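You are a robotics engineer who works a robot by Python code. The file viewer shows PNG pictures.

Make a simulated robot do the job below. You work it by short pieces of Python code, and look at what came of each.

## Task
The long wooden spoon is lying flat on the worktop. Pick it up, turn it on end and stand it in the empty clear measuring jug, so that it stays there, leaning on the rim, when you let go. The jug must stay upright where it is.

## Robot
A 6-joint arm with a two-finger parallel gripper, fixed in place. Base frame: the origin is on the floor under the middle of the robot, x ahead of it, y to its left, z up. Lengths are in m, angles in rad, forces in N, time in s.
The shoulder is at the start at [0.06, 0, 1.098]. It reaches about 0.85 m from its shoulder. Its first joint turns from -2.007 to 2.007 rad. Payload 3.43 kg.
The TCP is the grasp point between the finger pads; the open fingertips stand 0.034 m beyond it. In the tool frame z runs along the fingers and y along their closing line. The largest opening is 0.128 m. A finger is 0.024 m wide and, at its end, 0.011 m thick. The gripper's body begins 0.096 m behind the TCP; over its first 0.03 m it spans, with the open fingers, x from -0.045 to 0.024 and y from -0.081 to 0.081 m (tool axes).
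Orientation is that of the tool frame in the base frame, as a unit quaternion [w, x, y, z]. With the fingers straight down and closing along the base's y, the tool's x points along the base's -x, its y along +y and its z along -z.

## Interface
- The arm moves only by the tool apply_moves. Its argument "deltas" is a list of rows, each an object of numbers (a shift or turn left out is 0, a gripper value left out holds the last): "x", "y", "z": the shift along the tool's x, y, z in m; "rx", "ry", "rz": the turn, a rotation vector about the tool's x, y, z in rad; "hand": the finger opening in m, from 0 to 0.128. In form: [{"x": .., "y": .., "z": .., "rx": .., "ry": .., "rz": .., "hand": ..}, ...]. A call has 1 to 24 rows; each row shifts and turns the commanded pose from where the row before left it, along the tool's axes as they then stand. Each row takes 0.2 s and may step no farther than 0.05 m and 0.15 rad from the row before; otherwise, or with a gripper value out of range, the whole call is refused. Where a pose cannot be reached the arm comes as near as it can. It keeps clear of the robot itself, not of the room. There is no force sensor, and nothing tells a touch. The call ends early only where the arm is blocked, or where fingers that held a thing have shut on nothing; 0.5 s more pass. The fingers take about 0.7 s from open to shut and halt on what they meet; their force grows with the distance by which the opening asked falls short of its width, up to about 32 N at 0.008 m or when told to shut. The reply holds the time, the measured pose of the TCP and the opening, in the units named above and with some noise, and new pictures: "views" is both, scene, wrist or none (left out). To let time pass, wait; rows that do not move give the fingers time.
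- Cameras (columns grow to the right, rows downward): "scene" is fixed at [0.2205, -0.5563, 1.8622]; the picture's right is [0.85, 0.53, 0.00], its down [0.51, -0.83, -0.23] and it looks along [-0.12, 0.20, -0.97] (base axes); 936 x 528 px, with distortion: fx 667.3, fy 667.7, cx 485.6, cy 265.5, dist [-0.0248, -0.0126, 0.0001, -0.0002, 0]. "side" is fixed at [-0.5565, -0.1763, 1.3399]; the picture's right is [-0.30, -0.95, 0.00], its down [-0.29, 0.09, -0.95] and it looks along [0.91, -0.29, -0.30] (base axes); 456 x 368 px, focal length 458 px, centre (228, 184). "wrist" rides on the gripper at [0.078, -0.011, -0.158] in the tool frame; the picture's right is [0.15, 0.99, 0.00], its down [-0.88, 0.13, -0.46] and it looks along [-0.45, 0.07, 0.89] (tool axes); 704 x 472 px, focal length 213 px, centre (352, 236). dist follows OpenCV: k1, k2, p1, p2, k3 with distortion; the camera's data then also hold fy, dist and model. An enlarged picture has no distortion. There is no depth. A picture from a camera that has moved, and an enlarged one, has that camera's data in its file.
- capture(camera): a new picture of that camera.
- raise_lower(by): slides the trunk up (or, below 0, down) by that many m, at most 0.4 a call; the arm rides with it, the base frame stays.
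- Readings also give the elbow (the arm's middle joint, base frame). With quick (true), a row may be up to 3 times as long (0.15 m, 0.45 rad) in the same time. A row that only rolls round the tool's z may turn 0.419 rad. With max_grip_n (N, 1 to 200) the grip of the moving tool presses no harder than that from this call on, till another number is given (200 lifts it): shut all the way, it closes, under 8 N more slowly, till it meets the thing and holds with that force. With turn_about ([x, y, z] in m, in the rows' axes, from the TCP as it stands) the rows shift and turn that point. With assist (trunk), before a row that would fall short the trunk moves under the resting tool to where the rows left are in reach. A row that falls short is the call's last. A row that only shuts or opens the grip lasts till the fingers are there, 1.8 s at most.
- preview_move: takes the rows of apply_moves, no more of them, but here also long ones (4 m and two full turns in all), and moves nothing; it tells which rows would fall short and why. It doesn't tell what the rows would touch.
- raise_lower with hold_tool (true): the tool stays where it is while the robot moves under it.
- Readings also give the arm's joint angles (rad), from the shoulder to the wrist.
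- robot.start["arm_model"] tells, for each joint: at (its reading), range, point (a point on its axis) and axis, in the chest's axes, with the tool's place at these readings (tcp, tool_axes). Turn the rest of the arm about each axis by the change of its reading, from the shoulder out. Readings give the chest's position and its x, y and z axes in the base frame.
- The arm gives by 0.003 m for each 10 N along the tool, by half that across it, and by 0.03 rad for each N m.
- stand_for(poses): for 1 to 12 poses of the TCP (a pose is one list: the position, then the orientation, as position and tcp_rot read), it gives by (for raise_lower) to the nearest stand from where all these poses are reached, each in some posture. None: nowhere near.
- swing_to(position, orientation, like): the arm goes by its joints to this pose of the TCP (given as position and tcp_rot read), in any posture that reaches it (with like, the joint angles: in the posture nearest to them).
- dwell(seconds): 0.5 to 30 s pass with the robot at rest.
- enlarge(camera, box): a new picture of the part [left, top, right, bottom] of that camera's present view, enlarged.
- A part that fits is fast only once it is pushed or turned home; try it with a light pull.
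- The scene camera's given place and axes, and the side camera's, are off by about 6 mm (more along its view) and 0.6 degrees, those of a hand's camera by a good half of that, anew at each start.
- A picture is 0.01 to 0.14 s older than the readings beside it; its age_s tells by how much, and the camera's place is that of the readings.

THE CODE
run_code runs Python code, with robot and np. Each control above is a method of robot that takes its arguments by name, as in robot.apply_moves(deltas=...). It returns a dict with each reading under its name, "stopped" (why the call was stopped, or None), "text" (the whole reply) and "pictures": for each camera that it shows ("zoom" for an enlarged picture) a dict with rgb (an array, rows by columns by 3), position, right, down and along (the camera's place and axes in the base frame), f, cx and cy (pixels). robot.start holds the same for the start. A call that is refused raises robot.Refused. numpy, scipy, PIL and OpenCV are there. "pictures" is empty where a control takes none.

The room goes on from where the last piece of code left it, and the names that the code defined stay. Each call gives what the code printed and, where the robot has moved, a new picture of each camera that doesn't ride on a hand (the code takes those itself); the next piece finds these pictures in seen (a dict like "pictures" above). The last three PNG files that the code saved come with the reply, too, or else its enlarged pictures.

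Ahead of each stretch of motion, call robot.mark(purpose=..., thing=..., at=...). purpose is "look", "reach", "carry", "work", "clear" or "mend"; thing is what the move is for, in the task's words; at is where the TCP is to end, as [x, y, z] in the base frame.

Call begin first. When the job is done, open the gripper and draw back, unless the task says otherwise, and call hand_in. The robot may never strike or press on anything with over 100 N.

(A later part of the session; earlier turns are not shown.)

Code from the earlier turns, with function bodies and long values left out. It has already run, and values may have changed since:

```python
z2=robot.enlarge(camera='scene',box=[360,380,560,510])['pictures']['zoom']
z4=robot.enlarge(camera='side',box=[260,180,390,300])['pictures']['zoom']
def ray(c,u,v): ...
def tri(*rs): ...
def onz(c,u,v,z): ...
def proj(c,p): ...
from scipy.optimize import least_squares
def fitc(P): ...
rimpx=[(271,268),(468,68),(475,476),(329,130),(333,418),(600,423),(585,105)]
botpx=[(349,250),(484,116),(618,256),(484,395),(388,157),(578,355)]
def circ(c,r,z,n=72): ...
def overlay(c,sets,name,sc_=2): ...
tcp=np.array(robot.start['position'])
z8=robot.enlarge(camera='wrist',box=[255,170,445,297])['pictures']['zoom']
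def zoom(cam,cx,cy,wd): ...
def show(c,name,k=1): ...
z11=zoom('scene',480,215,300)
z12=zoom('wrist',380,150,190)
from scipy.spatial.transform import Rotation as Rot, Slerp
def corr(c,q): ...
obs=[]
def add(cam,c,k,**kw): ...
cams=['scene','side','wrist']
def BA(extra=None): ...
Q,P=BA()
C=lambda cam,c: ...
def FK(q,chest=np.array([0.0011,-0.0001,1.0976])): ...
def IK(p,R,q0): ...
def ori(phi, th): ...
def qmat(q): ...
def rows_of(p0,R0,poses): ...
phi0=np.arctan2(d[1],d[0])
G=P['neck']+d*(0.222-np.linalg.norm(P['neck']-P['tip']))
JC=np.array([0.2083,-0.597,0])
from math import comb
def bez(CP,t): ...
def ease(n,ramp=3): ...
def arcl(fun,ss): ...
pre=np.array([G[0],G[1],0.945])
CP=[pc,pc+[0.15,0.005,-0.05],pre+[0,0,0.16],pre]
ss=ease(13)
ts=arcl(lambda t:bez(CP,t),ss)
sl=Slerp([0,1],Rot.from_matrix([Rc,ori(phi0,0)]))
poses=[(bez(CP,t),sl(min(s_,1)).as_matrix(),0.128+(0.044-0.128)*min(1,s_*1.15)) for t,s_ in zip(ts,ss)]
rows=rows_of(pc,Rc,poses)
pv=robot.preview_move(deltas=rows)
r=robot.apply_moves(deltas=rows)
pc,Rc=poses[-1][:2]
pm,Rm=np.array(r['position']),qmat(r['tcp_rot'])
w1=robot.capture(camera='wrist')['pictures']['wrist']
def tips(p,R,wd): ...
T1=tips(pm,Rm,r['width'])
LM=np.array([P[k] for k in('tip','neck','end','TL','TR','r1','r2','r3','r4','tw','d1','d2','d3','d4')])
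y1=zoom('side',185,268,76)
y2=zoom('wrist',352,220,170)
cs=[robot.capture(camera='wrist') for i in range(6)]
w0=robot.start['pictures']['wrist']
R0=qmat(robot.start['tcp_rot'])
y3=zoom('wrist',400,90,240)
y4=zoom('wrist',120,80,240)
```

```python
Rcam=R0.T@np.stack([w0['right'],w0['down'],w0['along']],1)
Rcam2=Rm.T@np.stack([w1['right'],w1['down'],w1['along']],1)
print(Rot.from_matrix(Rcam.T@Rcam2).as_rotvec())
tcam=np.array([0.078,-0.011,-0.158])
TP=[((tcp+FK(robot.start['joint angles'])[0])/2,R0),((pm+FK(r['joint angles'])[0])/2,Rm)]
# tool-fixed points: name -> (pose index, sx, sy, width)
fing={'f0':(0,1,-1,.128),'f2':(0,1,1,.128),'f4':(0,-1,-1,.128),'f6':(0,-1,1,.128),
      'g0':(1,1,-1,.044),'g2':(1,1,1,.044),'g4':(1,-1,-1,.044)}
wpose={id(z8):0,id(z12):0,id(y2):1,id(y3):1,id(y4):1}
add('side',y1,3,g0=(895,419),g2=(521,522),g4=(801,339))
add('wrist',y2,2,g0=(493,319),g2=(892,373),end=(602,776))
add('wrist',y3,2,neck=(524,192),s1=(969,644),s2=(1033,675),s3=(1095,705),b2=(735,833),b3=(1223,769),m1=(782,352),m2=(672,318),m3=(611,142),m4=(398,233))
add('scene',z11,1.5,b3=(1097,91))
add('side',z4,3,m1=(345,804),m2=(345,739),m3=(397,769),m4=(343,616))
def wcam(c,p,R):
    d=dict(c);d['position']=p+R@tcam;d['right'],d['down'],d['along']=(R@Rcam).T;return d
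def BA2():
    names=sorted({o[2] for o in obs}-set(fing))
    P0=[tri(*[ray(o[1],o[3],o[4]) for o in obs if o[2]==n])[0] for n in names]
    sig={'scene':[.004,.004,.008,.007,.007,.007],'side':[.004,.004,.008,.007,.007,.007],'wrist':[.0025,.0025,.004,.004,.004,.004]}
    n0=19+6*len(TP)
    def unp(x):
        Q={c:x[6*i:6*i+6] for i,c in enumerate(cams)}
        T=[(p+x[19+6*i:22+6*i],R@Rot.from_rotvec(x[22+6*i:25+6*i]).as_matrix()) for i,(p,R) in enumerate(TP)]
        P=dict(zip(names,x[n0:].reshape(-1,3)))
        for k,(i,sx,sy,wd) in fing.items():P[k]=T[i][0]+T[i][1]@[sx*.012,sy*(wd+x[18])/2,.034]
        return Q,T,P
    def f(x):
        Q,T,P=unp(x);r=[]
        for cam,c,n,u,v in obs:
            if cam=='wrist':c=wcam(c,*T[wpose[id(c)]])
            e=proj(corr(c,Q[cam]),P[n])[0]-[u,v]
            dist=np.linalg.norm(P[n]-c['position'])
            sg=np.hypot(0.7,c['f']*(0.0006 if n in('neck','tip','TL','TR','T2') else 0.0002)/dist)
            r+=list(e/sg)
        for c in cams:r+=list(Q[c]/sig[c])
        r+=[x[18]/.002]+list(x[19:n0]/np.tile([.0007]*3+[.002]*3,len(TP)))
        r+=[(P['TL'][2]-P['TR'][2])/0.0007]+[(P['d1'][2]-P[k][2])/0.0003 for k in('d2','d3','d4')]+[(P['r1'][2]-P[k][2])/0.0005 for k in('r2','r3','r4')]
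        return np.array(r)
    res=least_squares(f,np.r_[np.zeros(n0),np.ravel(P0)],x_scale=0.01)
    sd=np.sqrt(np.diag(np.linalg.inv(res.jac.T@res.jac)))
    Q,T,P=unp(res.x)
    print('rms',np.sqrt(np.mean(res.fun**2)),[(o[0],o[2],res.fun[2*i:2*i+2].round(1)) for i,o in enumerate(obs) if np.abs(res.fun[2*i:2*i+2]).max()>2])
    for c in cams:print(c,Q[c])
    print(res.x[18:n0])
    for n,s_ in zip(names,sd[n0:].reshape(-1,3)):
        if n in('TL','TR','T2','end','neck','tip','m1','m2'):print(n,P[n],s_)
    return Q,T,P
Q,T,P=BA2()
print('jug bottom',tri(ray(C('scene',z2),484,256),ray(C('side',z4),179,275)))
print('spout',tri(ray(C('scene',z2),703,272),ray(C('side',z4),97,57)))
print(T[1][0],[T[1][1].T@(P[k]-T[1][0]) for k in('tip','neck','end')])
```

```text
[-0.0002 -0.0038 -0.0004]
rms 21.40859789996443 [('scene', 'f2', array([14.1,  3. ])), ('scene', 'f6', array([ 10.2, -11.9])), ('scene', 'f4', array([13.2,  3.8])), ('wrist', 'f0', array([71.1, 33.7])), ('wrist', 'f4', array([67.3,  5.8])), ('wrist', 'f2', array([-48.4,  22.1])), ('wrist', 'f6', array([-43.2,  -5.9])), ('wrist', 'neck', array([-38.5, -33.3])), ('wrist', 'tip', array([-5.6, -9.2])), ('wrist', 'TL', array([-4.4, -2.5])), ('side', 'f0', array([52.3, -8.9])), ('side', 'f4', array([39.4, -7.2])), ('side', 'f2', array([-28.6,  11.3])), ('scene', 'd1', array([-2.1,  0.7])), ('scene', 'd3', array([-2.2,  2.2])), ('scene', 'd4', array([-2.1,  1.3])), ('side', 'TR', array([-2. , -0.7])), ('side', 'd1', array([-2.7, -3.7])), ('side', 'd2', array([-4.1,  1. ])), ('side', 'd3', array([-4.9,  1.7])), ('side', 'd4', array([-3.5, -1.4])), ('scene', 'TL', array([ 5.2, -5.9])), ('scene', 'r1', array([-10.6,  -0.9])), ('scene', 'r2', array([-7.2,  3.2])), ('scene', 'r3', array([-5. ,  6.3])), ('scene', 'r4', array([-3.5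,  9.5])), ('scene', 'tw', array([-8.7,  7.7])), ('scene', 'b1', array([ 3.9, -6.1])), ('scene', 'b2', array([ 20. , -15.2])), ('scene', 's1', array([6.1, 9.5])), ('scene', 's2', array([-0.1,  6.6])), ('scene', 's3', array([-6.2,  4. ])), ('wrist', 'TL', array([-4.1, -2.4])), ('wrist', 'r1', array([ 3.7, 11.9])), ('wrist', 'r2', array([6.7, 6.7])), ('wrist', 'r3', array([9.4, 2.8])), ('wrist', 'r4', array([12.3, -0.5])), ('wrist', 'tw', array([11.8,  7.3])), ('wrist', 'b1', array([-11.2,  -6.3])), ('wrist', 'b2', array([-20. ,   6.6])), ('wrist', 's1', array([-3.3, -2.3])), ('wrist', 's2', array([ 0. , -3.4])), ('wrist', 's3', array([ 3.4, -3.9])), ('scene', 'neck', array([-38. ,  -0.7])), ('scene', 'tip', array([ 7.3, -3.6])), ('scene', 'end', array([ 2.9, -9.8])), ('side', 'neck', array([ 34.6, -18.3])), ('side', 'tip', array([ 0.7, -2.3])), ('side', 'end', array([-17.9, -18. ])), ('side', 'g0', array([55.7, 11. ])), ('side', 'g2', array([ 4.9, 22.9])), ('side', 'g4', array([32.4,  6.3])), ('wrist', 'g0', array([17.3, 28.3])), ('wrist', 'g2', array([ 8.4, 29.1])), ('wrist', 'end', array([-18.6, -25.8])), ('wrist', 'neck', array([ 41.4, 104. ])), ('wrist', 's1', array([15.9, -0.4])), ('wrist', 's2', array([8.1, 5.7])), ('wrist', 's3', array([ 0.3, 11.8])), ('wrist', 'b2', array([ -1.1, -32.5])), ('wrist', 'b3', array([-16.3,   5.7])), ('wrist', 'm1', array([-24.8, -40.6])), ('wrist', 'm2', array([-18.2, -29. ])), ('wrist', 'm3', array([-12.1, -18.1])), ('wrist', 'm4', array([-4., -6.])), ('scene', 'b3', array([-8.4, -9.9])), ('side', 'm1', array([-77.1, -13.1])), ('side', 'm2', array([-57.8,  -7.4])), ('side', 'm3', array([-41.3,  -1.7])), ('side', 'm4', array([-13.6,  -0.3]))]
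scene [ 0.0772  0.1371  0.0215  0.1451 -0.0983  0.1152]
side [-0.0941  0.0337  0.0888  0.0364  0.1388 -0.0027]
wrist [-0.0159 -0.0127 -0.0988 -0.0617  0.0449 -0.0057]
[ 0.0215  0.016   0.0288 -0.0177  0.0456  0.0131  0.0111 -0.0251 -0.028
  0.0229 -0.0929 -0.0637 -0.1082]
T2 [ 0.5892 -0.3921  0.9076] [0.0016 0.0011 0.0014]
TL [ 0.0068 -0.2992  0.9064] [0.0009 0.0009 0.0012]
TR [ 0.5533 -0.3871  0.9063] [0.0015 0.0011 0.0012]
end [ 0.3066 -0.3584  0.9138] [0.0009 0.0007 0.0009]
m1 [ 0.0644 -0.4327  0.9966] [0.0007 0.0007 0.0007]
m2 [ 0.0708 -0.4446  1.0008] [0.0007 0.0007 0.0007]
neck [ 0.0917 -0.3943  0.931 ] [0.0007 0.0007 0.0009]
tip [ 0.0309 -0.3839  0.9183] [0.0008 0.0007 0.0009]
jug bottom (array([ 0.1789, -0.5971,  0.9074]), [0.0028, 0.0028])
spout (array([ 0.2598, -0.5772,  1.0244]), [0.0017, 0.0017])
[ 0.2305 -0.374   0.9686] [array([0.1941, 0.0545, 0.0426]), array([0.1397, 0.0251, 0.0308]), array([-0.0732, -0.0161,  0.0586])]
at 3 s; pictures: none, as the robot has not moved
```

```python
obs=[(o[0],y4,*o[2:]) if (o[0]=='wrist' and o[2][0]=='m') else o for o in obs]
Q,T,P=BA2()
print('jug bottom',tri(ray(C('scene',z2),484,256),ray(C('side',z4),179,275)))
print('spout',tri(ray(C('scene',z2),703,272),ray(C('side',z4),97,57)))
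print(T[1][0],[T[1][1].T@(P[k]-T[1][0]) for k in('tip','neck','end')])
print('handle dia',82/2/y2['f']*np.dot(P['end']-y2['position'],y2['along']))
```

```text
rms 0.43561480812728437 []
scene [-0.0013  0.0047  0.0034 -0.0033 -0.0016 -0.0063]
side [ 0.0018  0.002   0.0005 -0.0045  0.0016 -0.0021]
wrist [ 0.0036  0.0017  0.0012 -0.0013 -0.0097  0.0039]
[ 0.002   0.0001 -0.0003  0.0003  0.0005 -0.0008  0.0011 -0.0001  0.0005
 -0.0001  0.0008  0.0008  0.0006]
T2 [ 0.6533 -0.3204  0.8682] [0.0019 0.0012 0.0016]
TL [ 0.0134 -0.3205  0.8684] [0.0009 0.0008 0.0014]
TR [ 0.6091 -0.3206  0.8685] [0.0017 0.0011 0.0014]
end [ 0.3245 -0.3325  0.8754] [0.0009 0.0007 0.001 ]
m1 [ 0.2034 -0.5509  0.8902] [0.0008 0.0009 0.001 ]
m2 [ 0.2032 -0.5499  0.9062] [0.0008 0.0009 0.001 ]
neck [ 0.1211 -0.3809  0.8786] [0.0007 0.0007 0.001 ]
tip [ 0.0394 -0.3997  0.8806] [0.0009 0.0008 0.0011]
jug bottom (array([ 0.2112, -0.603 ,  0.8726]), [0.0003, 0.0003])
spout (array([ 0.2721, -0.5644,  1.0145]), [0.0009, 0.0009])
[ 0.2556 -0.3456  0.9456] [array([ 0.2227, -0.0014,  0.0657]), array([ 0.1388, -0.0025,  0.0674]), array([-0.0703, -0.0034,  0.07  ])]
handle dia 0.012616070223626695
at 3 s; pictures: none, as the robot has not moved
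```

```python
pc=T[1][0].copy()   # take the fitted pose as the commanded one from here on
pg=pc+Rc@[0,-0.003,0];pg[2]=0.9045
poses=[(pc+(pg-pc)*np.array([a,a,b]),Rc) for a,b in((.6,.25),(1,.62),(1,.88),(1,1))]
rows=rows_of(pc,Rc,poses)+[{'hand':0.0}]
robot.mark(purpose='reach',thing='long wooden spoon',at=[float(v) for v in pg])
r2=robot.apply_moves(deltas=rows,max_grip_n=28);print(r2['text'],r2['stopped'])
pc=pg
print(pg,FK(r2['joint angles'])[0])
y5=zoom('side',190,275,76);show(y5,'a.png',2)
y6=zoom('wrist',352,180,280);show(y6,'b.png',1.5)
```

```text
clock: 5.2
position: [0.2549, -0.3475, 0.9031]
tcp_rot: [-0.001, -0.119, 0.993, -0.001]
width: 0.0113
joint angles: [1.059, 0.459, 0.0, 1.913, -0.003, 0.77, -1.293]
elbow: [0.1417, -0.1449, 1.3514]
joints allow a turn about the tool's z of: [4.189, -1.571]
trunk travel left (down, up): [-0.778, 0.212]
chest position: [0.0011, -0.0001, 1.0976]
chest axes: [[1.0, 0.0, 0.0], [0.0, 1.0, 0.0], [0.0, 0.0, 1.0]] None
[ 0.2563 -0.3485  0.9045] [ 0.256  -0.3482  0.9042]
at 5 s; pictures: scene, side, a.png, b.png
```

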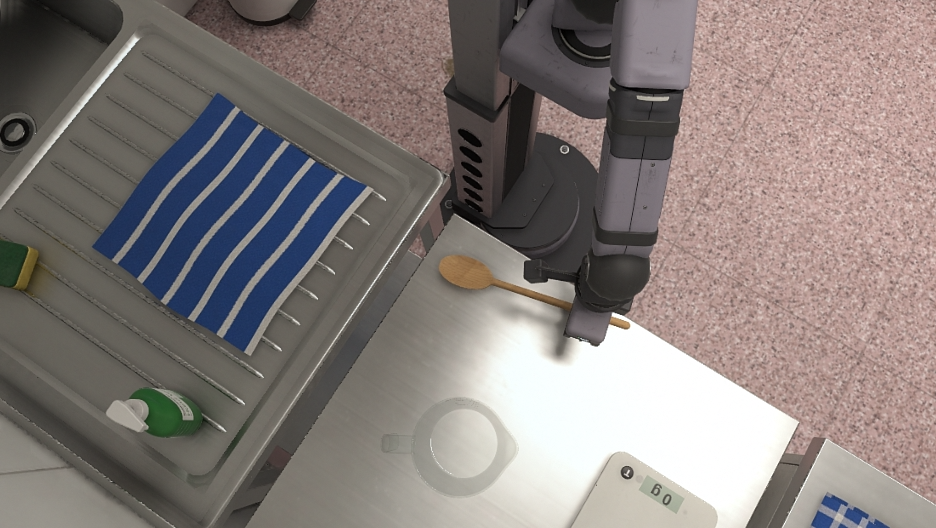

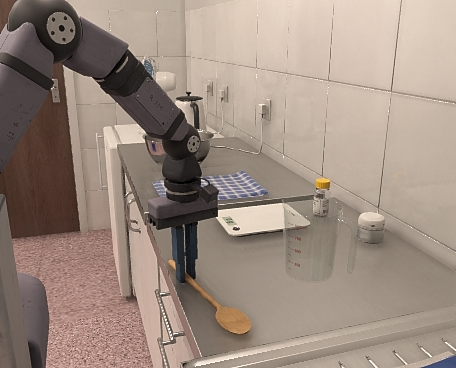

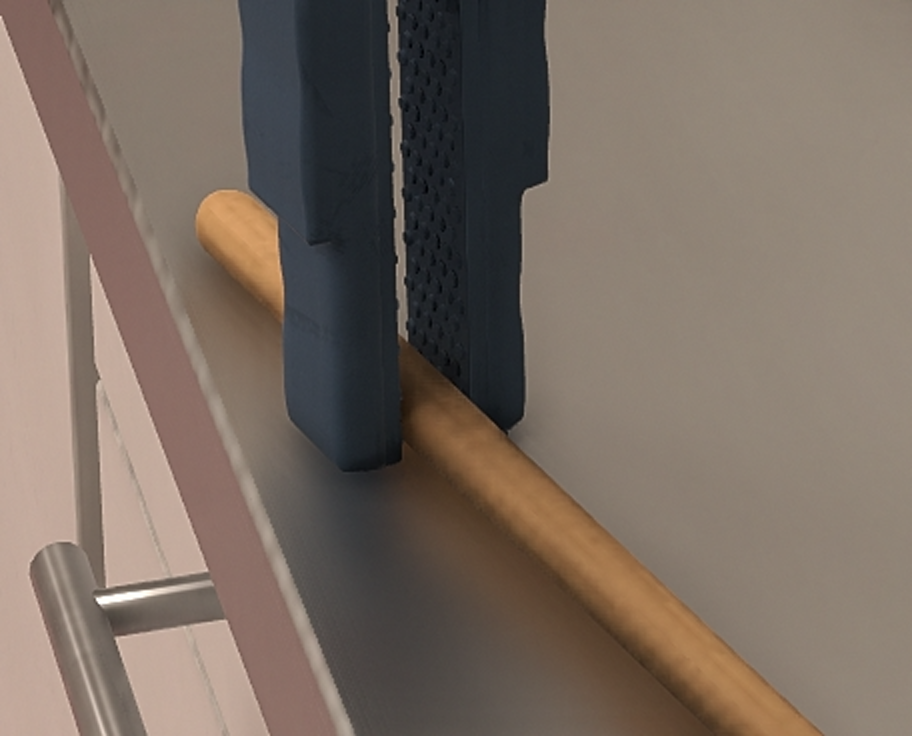

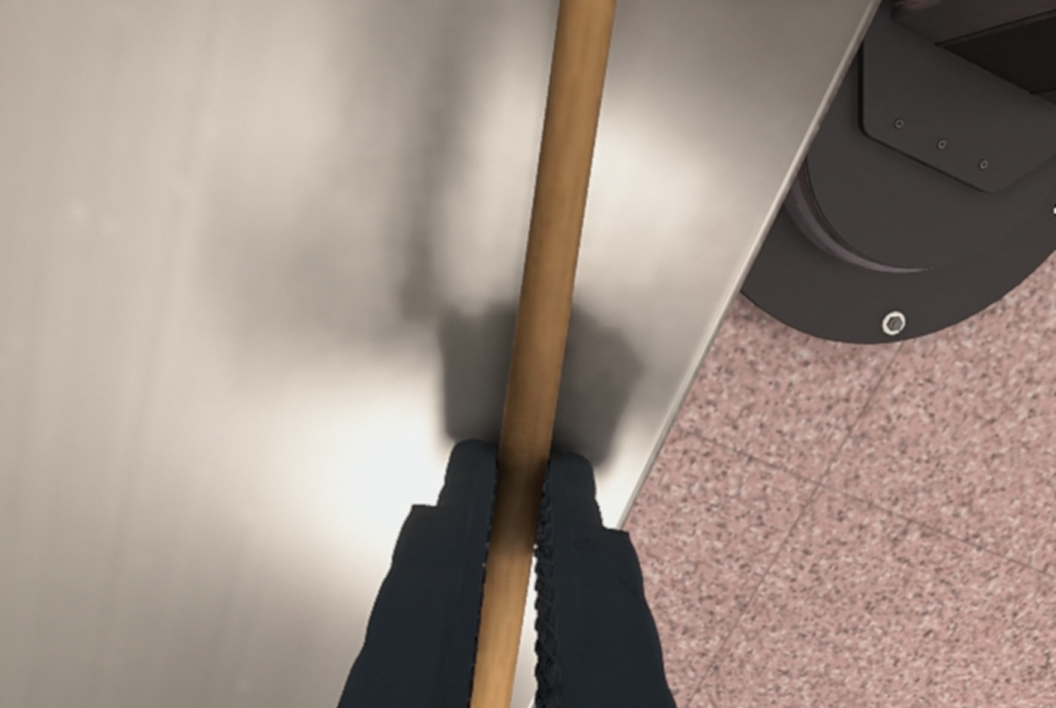

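```python
a,_=fitc([onz(C('scene',z2),*p,1.0145) for p in rimpx]); b,_=fitc([onz(C('scene',z2),*p,0.8725) for p in botpx]);print(a,b)
overlay(C('side',z4),[(circ(a,a[2],1.0145),(255,0,0)),(circ(b,b[2],0.8725),(0,0,255)),(circ(b,b[2]+.002,0.8685),(0,255,0))],'a.png',3)
JC=np.array([*((a[:2]+b[:2])/2),0]);ZR=1.0145
tipT=np.array([0.2227,0,0.0243]);neckT=np.array([0.1388,0,0.026]);endT=np.array([-0.0703,0,0.0288])
PH=np.radians(-55);L=np.array([np.cos(PH),np.sin(PH),0]);TH=np.radians(78)
tip0=pc+Rc@tipT;tip1=JC-0.008*L+[0,0,1.040]
p1=tip1-ori(PH,TH)@tipT
def sm(t):t=np.clip(t,0,1);return t*t*(3-2*t)
def path(t):
    p=bez([pc,pc+[0,0,0.20],p1+[0.0,0.17,0.085],p1+[0,0,0.05],p1],t)
    R=ori(phi0+(PH-phi0)*sm((t-.03)/.80),TH*sm((t-.05)/.9))
    return p,R
def met(t):
    p,R=path(t);return np.r_[p,0.23*R.ravel()]
ts=arcl(met,ease(23,4))
poses=[path(t) for t in ts]
q=r2['joint angles']
for p,R in poses:
    q,e=IK(p,R,q);tp=p+R@tipT
    print(p,'tip',tp,'r %.3f'%np.linalg.norm((tp-JC)[:2]),q.round(2),round(e,4))
rows=rows_of(pc,Rc,poses);print(robot.preview_move(deltas=rows)['text'])
```

```text
[ 0.2109 -0.6019  0.0599] [ 0.2108 -0.6022  0.048 ]
[ 0.2563 -0.3485  0.9112] tip [ 0.0397 -0.4006  0.8869] r 0.264 [ 1.06  0.45  0.    1.91  0.    0.79 -1.3 ] 0.0
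[ 0.2561 -0.349   0.929 ] tip [ 0.0396 -0.4011  0.9047] r 0.264 [ 1.06  0.41  0.    1.89  0.    0.84 -1.3 ] 0.0
[ 0.2554 -0.3509  0.9577] tip [ 0.0386 -0.4015  0.9332] r 0.264 [ 1.07  0.36  0.    1.85  0.    0.92 -1.3 ] 0.0
[ 0.2539 -0.3556  0.9959] tip [ 0.0361 -0.3999  0.9675] r 0.267 [ 1.08  0.31  0.    1.79  0.02  1.04 -1.3 ] 0.0
[ 0.2517 -0.3628  1.0347] tip [ 0.0332 -0.396   0.9979] r 0.272 [ 1.12  0.27  0.    1.71  0.06  1.14 -1.29] 0.0
[ 0.2493 -0.3715  1.0696] tip [ 0.0313 -0.391   1.0215] r 0.277 [ 1.16  0.25  0.    1.63  0.11  1.23 -1.29] 0.0
[ 0.2467 -0.3814  1.101 ] tip [ 0.0312 -0.3856  1.0399] r 0.281 [ 1.21  0.24  0.    1.54  0.16  1.31 -1.27] 0.0
[ 0.2442 -0.3923  1.1293] tip [ 0.0335 -0.3806  1.054 ] r 0.284 [ 1.26  0.24  0.    1.47  0.22  1.36 -1.24] 0.0
[ 0.2417 -0.4039  1.1549] tip [ 0.0384 -0.3766  1.0648] r 0.284 [ 1.31  0.23  0.    1.4   0.29  1.39 -1.21] 0.0
[ 0.2392 -0.4163  1.1781] tip [ 0.0459 -0.3742  1.0728] r 0.281 [ 1.35  0.23  0.    1.35  0.35  1.41 -1.17] 0.0
[ 0.2368 -0.4293  1.1991] tip [ 0.0561 -0.3742  1.0787] r 0.275 [ 1.4   0.23  0.    1.31  0.41  1.4  -1.13] 0.0
[ 0.2344 -0.443   1.2181] tip [ 0.0686 -0.3769  1.0827] r 0.266 [ 1.44  0.22  0.    1.29  0.48  1.37 -1.09] 0.0
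[ 0.2322 -0.4574  1.2351] tip [ 0.0832 -0.3831  1.0852] r 0.253 [ 1.47  0.2   0.    1.29  0.54  1.32 -1.06] 0.0
[ 0.23   -0.4725  1.2502] tip [ 0.0993 -0.3931  1.0866] r 0.237 [ 1.5   0.18  0.    1.31  0.6   1.24 -1.03] 0.0
[ 0.228  -0.4884  1.2634] tip [ 0.1165 -0.4074  1.0868] r 0.216 [ 1.52  0.16  0.    1.35  0.66  1.15 -1.01] 0.0
[ 0.2261 -0.5052  1.2746] tip [ 0.1341 -0.4263  1.0862] r 0.192 [ 1.53  0.14  0.    1.39  0.72  1.04 -1.01] 0.0
[ 0.2243 -0.523   1.2836] tip [ 0.1516 -0.4501  1.0846] r 0.163 [ 1.53  0.13  0.    1.45  0.8   0.91 -1.03] 0.0
[ 0.2226 -0.5422  1.2901] tip [ 0.1684 -0.4793  1.082 ] r 0.130 [ 1.53  0.12  0.    1.5   0.9   0.77 -1.09] 0.0
[ 0.2211 -0.5634  1.2931] tip [ 0.184  -0.5143  1.0776] r 0.092 [ 1.52  0.13  0.    1.55  1.07  0.63 -1.22] 0.0
[ 0.22   -0.5853  1.2907] tip [ 0.1966 -0.552   1.0704] r 0.052 [ 1.52  0.17  0.    1.59  1.32  0.55 -1.45] 0.0
[ 0.2193 -0.603   1.2824] tip [ 0.2043 -0.5815  1.0599] r 0.022 [ 1.53  0.23  0.    1.59  1.54  0.55 -1.68] 0.0
[ 0.2192 -0.6129  1.2694] tip [ 0.2062 -0.5944  1.0466] r 0.009 [ 1.53  0.27  0.    1.6   1.64  0.56 -1.79] 0.0
[ 0.2192 -0.614   1.2629] tip [ 0.2062 -0.5955  1.04  ] r 0.008 [ 1.53  0.27  0.    1.61  1.67  0.56 -1.82] 0.0
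every row is in reach
at 5 s; pictures: scene, side, a.png
```

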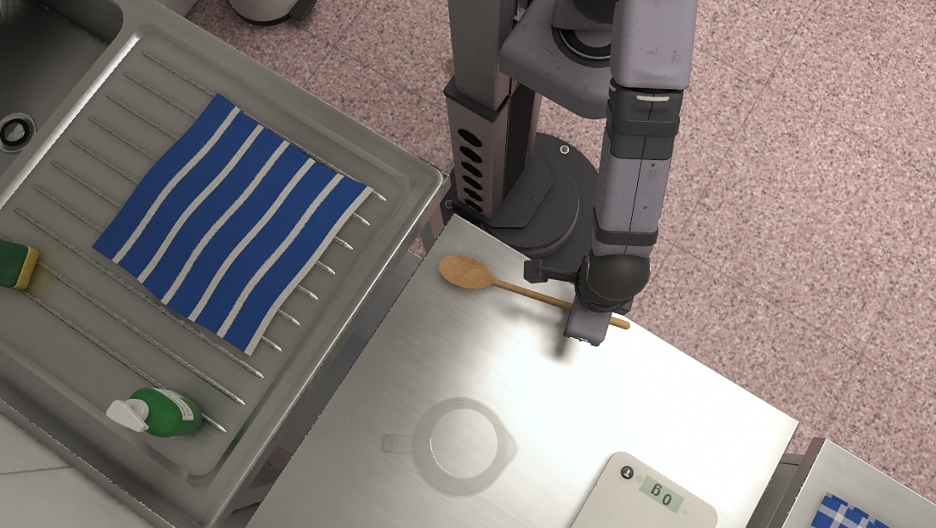

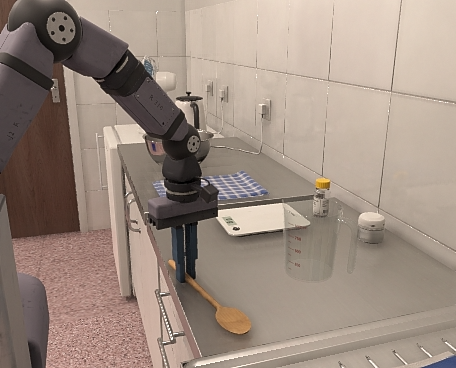

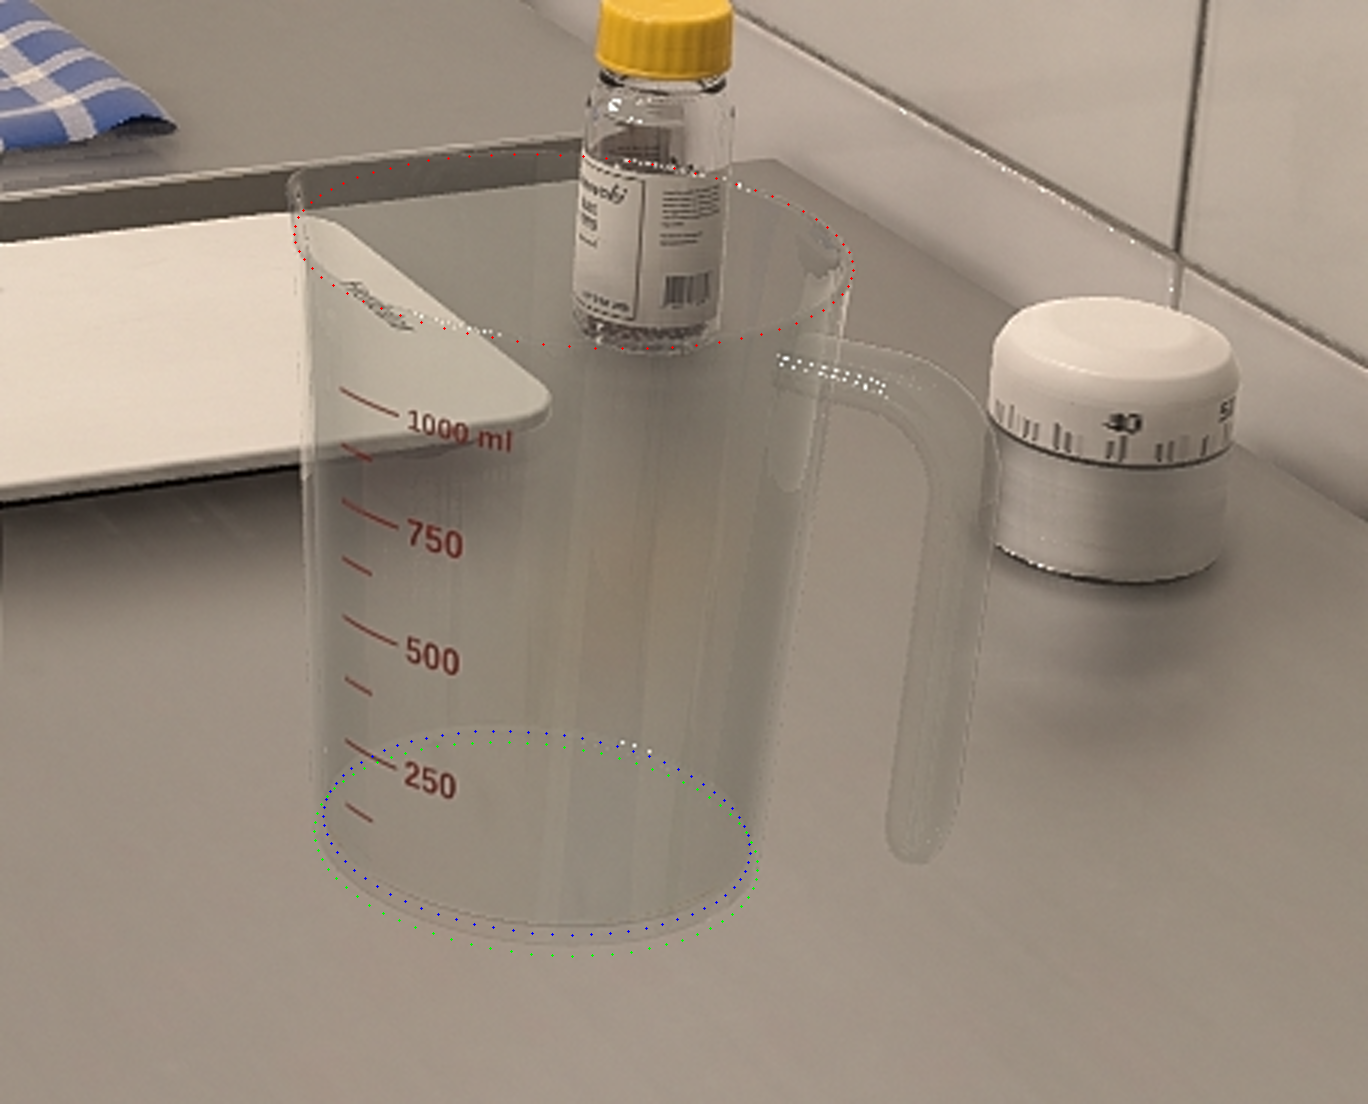

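```python
PH=np.radians(-42);L=np.array([np.cos(PH),np.sin(PH),0]);TH=np.radians(77)
tip1=JC-0.008*L+[0,0,1.040];p1=tip1-ori(PH,TH)@tipT
def path(t):
    p=bez([pc,pc+[0,0,0.18],p1+[0.0,0.14,0.055],p1+[0,0,0.045],p1],t)
    R=ori(phi0+(PH-phi0)*sm((t-.03)/.80),TH*sm((t-.05)/.9))
    return p,R
ts=arcl(met,ease(21,4));poses=[path(t) for t in ts]
q=r2['joint angles'];ok=True
for p,R in poses:
    q,e=IK(p,R,q);tp=p+R@tipT;rr=np.linalg.norm((tp-JC)[:2])
    print('tip',tp,'r %.3f'%rr,q.round(2),round(e,4))
    if e>1e-4 or (0.035<rr<0.14 and tp[2]<1.05):ok=False
rows=rows_of(pc,Rc,poses);pv=robot.preview_move(deltas=rows)['text'];print(pv,ok)
if ok and 'every row' in pv:
    pf=JC-0.043*L+[0,0,0.877]-ori(PH,np.radians(57))@tipT
    robot.mark(purpose='carry',thing='long wooden spoon into the measuring jug',at=[float(v) for v in pf])
    r3=robot.apply_moves(deltas=rows);print(r3['text'],r3['stopped'])
    pc,Rc=poses[-1]
    pk,Rk,_=FK(r3['joint angles'],np.array(r3['chest position']));print(pc,pk,Rot.from_matrix(Rc.T@Rk).as_rotvec(),Rot.from_matrix(Rc.T@qmat(r3['tcp_rot'])).as_rotvec())
    SP=lambda p,R:np.array([p+R@v for v in(tipT,neckT,endT)])
    y7=zoom('side',315,150,200);overlay(C('side',y7),[(SP(pc,Rc),(255,0,0)),(tips(pc,Rc,.0133),(0,255,0))],'a.png',3)
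    y8=zoom('scene',470,455,240);overlay(C('scene',y8),[(SP(pc,Rc),(255,0,0)),(tips(pc,Rc,.0133),(0,255,0))],'b.png',1.5)
    y9=zoom('wrist',352,180,280);show(y9,'c.png',1.5)
```

```text
tip [ 0.0397 -0.4006  0.8871] r 0.264 [ 1.06  0.44  0.    1.91  0.    0.79 -1.3 ] 0.0
tip [ 0.0395 -0.4015  0.9056] r 0.264 [ 1.06  0.41  0.    1.89  0.    0.84 -1.3 ] 0.0
tip [ 0.0384 -0.4027  0.9345] r 0.264 [ 1.07  0.36  0.    1.85  0.    0.93 -1.3 ] 0.0
tip [ 0.0361 -0.4031  0.9679] r 0.265 [ 1.1   0.32  0.    1.77  0.03  1.04 -1.31] 0.0
tip [ 0.0337 -0.4025  0.9963] r 0.267 [ 1.14  0.29  0.    1.68  0.08  1.15 -1.32] 0.0
tip [ 0.0327 -0.4013  1.0177] r 0.268 [ 1.19  0.28  0.    1.59  0.14  1.24 -1.32] 0.0
tip [ 0.0338 -0.4002  1.0339] r 0.269 [ 1.24  0.28  0.    1.49  0.2   1.32 -1.31] 0.0
tip [ 0.0375 -0.3997  1.0459] r 0.266 [ 1.3   0.28  0.    1.41  0.27  1.37 -1.3 ] 0.0
tip [ 0.0439 -0.4004  1.0549] r 0.262 [ 1.35  0.29  0.    1.33  0.35  1.4  -1.27] 0.0
tip [ 0.0532 -0.403   1.0613] r 0.254 [ 1.4   0.3   0.    1.27  0.42  1.42 -1.24] 0.0
tip [ 0.0652 -0.408   1.0659] r 0.243 [ 1.45  0.31  0.    1.23  0.5   1.41 -1.21] 0.0
tip [ 0.0795 -0.4161  1.0689] r 0.228 [ 1.49  0.31  0.    1.21  0.58  1.37 -1.19] 0.0
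tip [ 0.0959 -0.4277  1.0708] r 0.209 [ 1.52  0.3   0.    1.21  0.66  1.32 -1.17] 0.0
tip [ 0.1139 -0.4434  1.0717] r 0.186 [ 1.55  0.29  0.    1.23  0.75  1.24 -1.17] 0.0
tip [ 0.1329 -0.4636  1.0719] r 0.159 [ 1.57  0.28  0.    1.27  0.84  1.15 -1.19] 0.0
tip [ 0.1524 -0.4888  1.0712] r 0.127 [ 1.59  0.27  0.    1.32  0.95  1.04 -1.24] 0.0
tip [ 0.1719 -0.5196  1.0694] r 0.091 [ 1.6   0.28  0.    1.37  1.09  0.94 -1.33] 0.0
tip [ 0.1891 -0.5531  1.0655] r 0.054 [ 1.6   0.3   0.    1.4   1.25  0.87 -1.47] 0.0
tip [ 0.2008 -0.5809  1.0585] r 0.023 [ 1.61  0.35  0.    1.4   1.39  0.86 -1.6 ] 0.0
tip [ 0.2049 -0.5954  1.0468] r 0.009 [ 1.61  0.39  0.    1.4   1.46  0.85 -1.67] 0.0
tip [ 0.2049 -0.5967  1.04  ] r 0.008 [ 1.61  0.4   0.    1.41  1.48  0.85 -1.69] 0.0
every row is in reach True
clock: 7.9
position: [0.235, -0.4471, 1.1898]
tcp_rot: [0.242, 0.108, 0.964, -0.026]
width: 0.0
joint angles: [1.429, 0.305, 0.0, 1.243, 0.464, 1.422, -1.236]
elbow: [0.078, -0.1219, 1.3729]
joints allow a turn about the tool's z of: [4.189, -1.745]
trunk travel left (down, up): [-0.778, 0.212]
chest position: [0.0013, -0.0002, 1.0976]
chest axes: [[1.0, 0.0, -0.0002], [0.0, 1.0, 0.0001], [0.0002, -0.0001, 1.0]]
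stopped in row 11: the held thing left the tool; the commanded pose is now the measured one stopped in row 11: the held thing left the tool; the commanded pose is now the measured one
[ 0.2245 -0.6144  1.2625] [ 0.2372 -0.4468  1.1912] [-0.4181  0.8318 -0.3188] [-0.4191  0.8337 -0.3178]
at 9 s; pictures: scene, side, a.png, b.png, c.png
```

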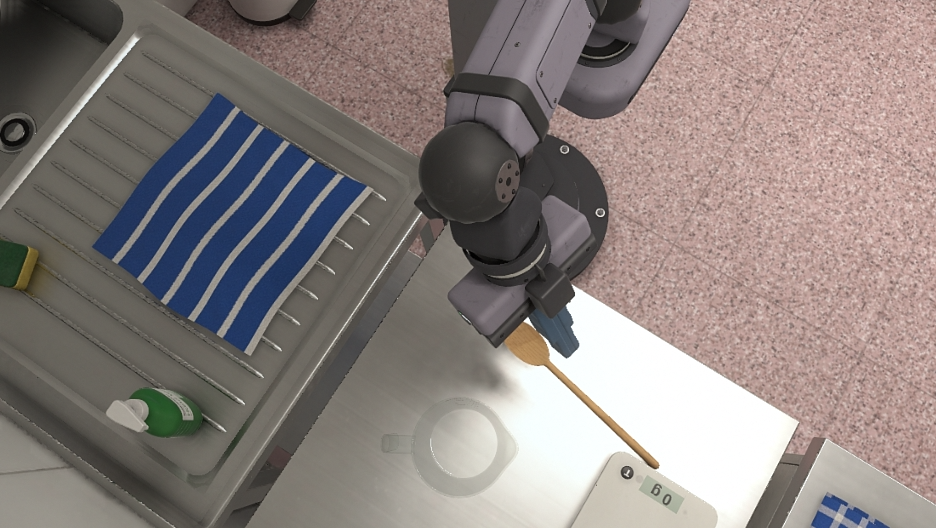

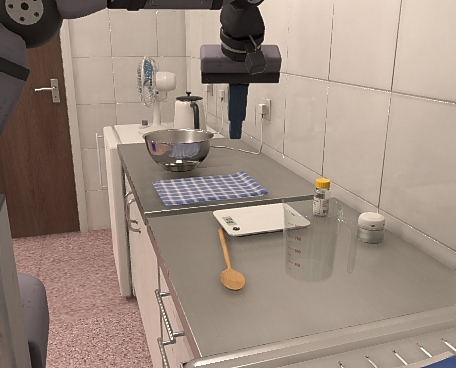

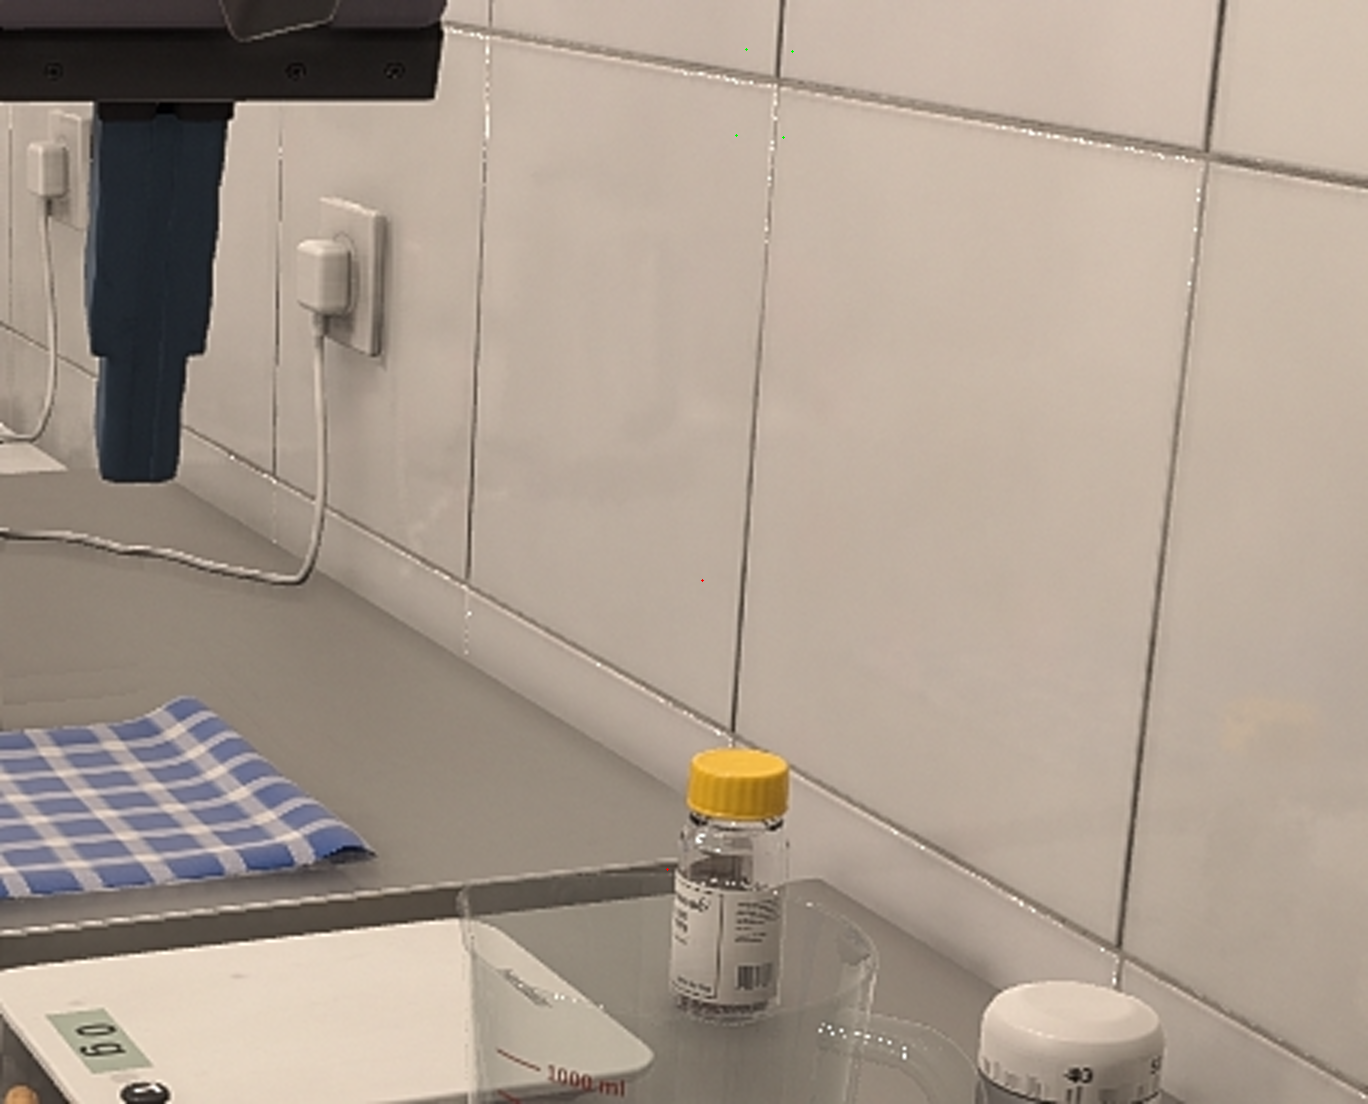

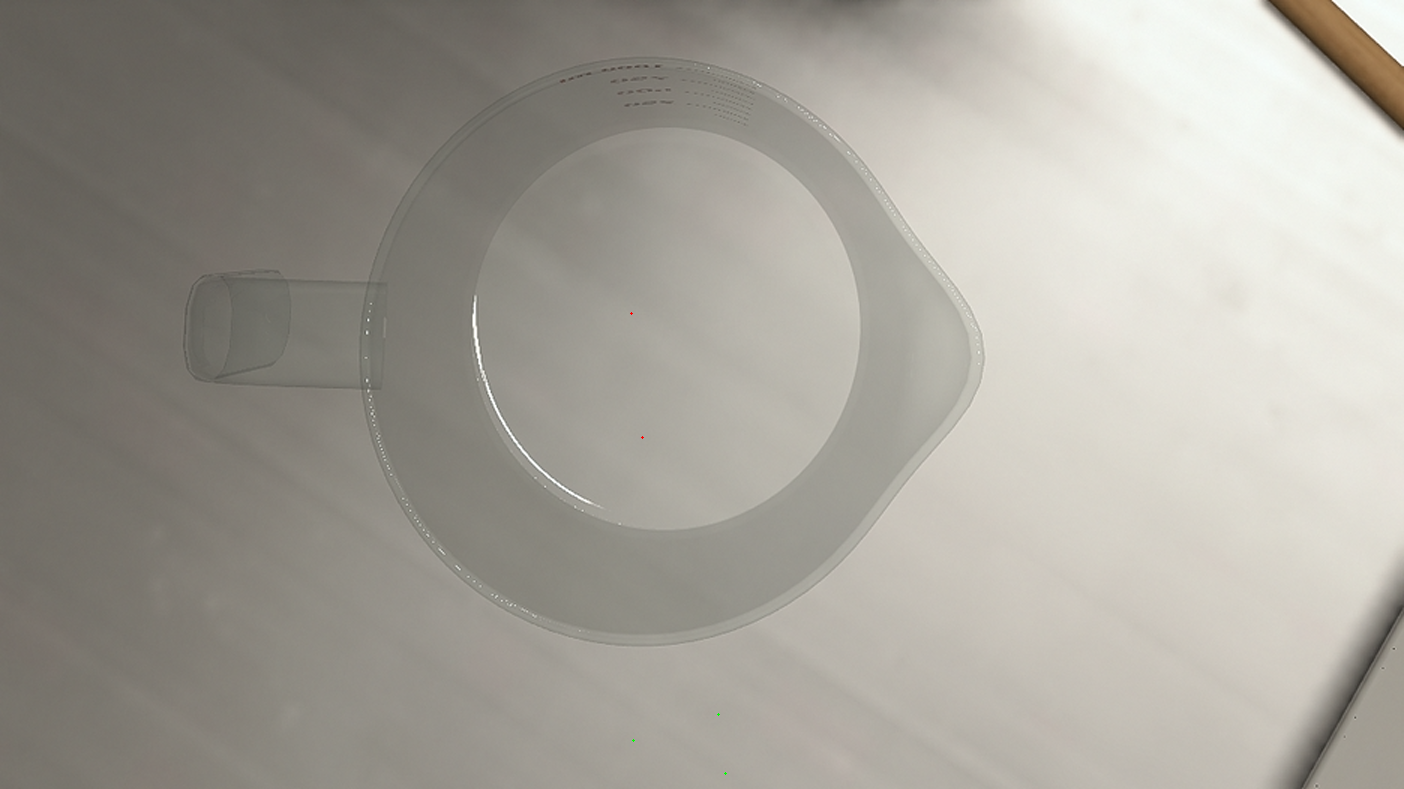

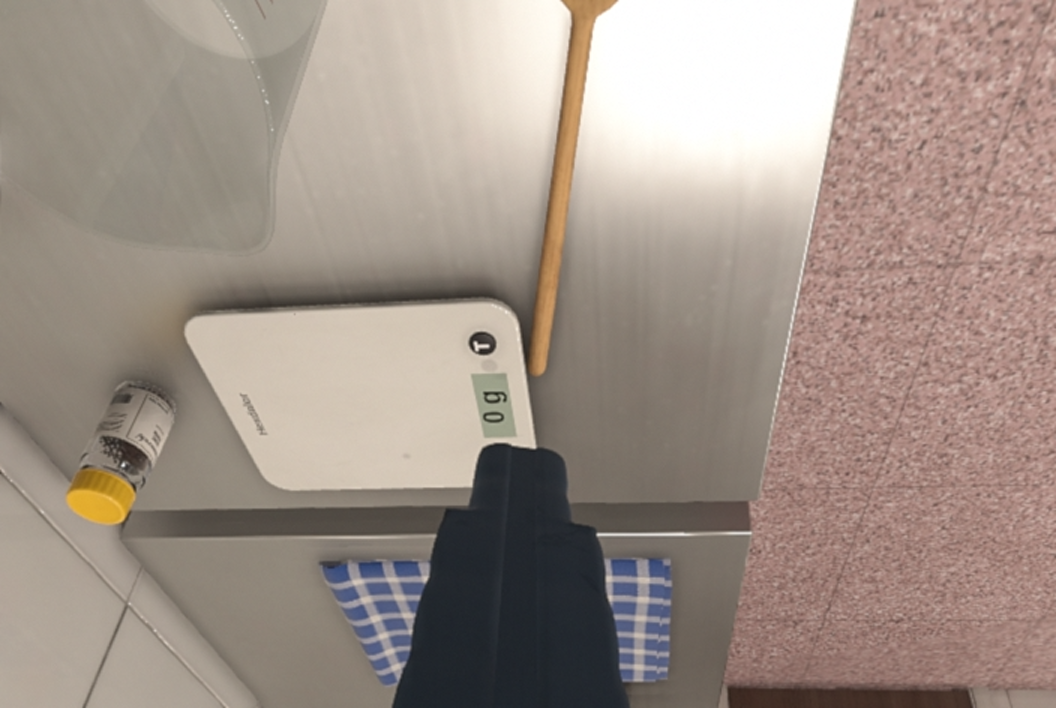

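```python
x1=zoom('scene',590,395,300);show(x1,'a.png',1.5)
x2=zoom('side',236,256,96);overlay(C('side',x2),[(np.array([P[k] for k in('d1','d2','d3','d4')]),(255,0,0))],'b.png',3)
x3=zoom('wrist',360,115,240);show(x3,'c.png',2)
```

```text
at 9 s; pictures: a.png, b.png, c.png
```

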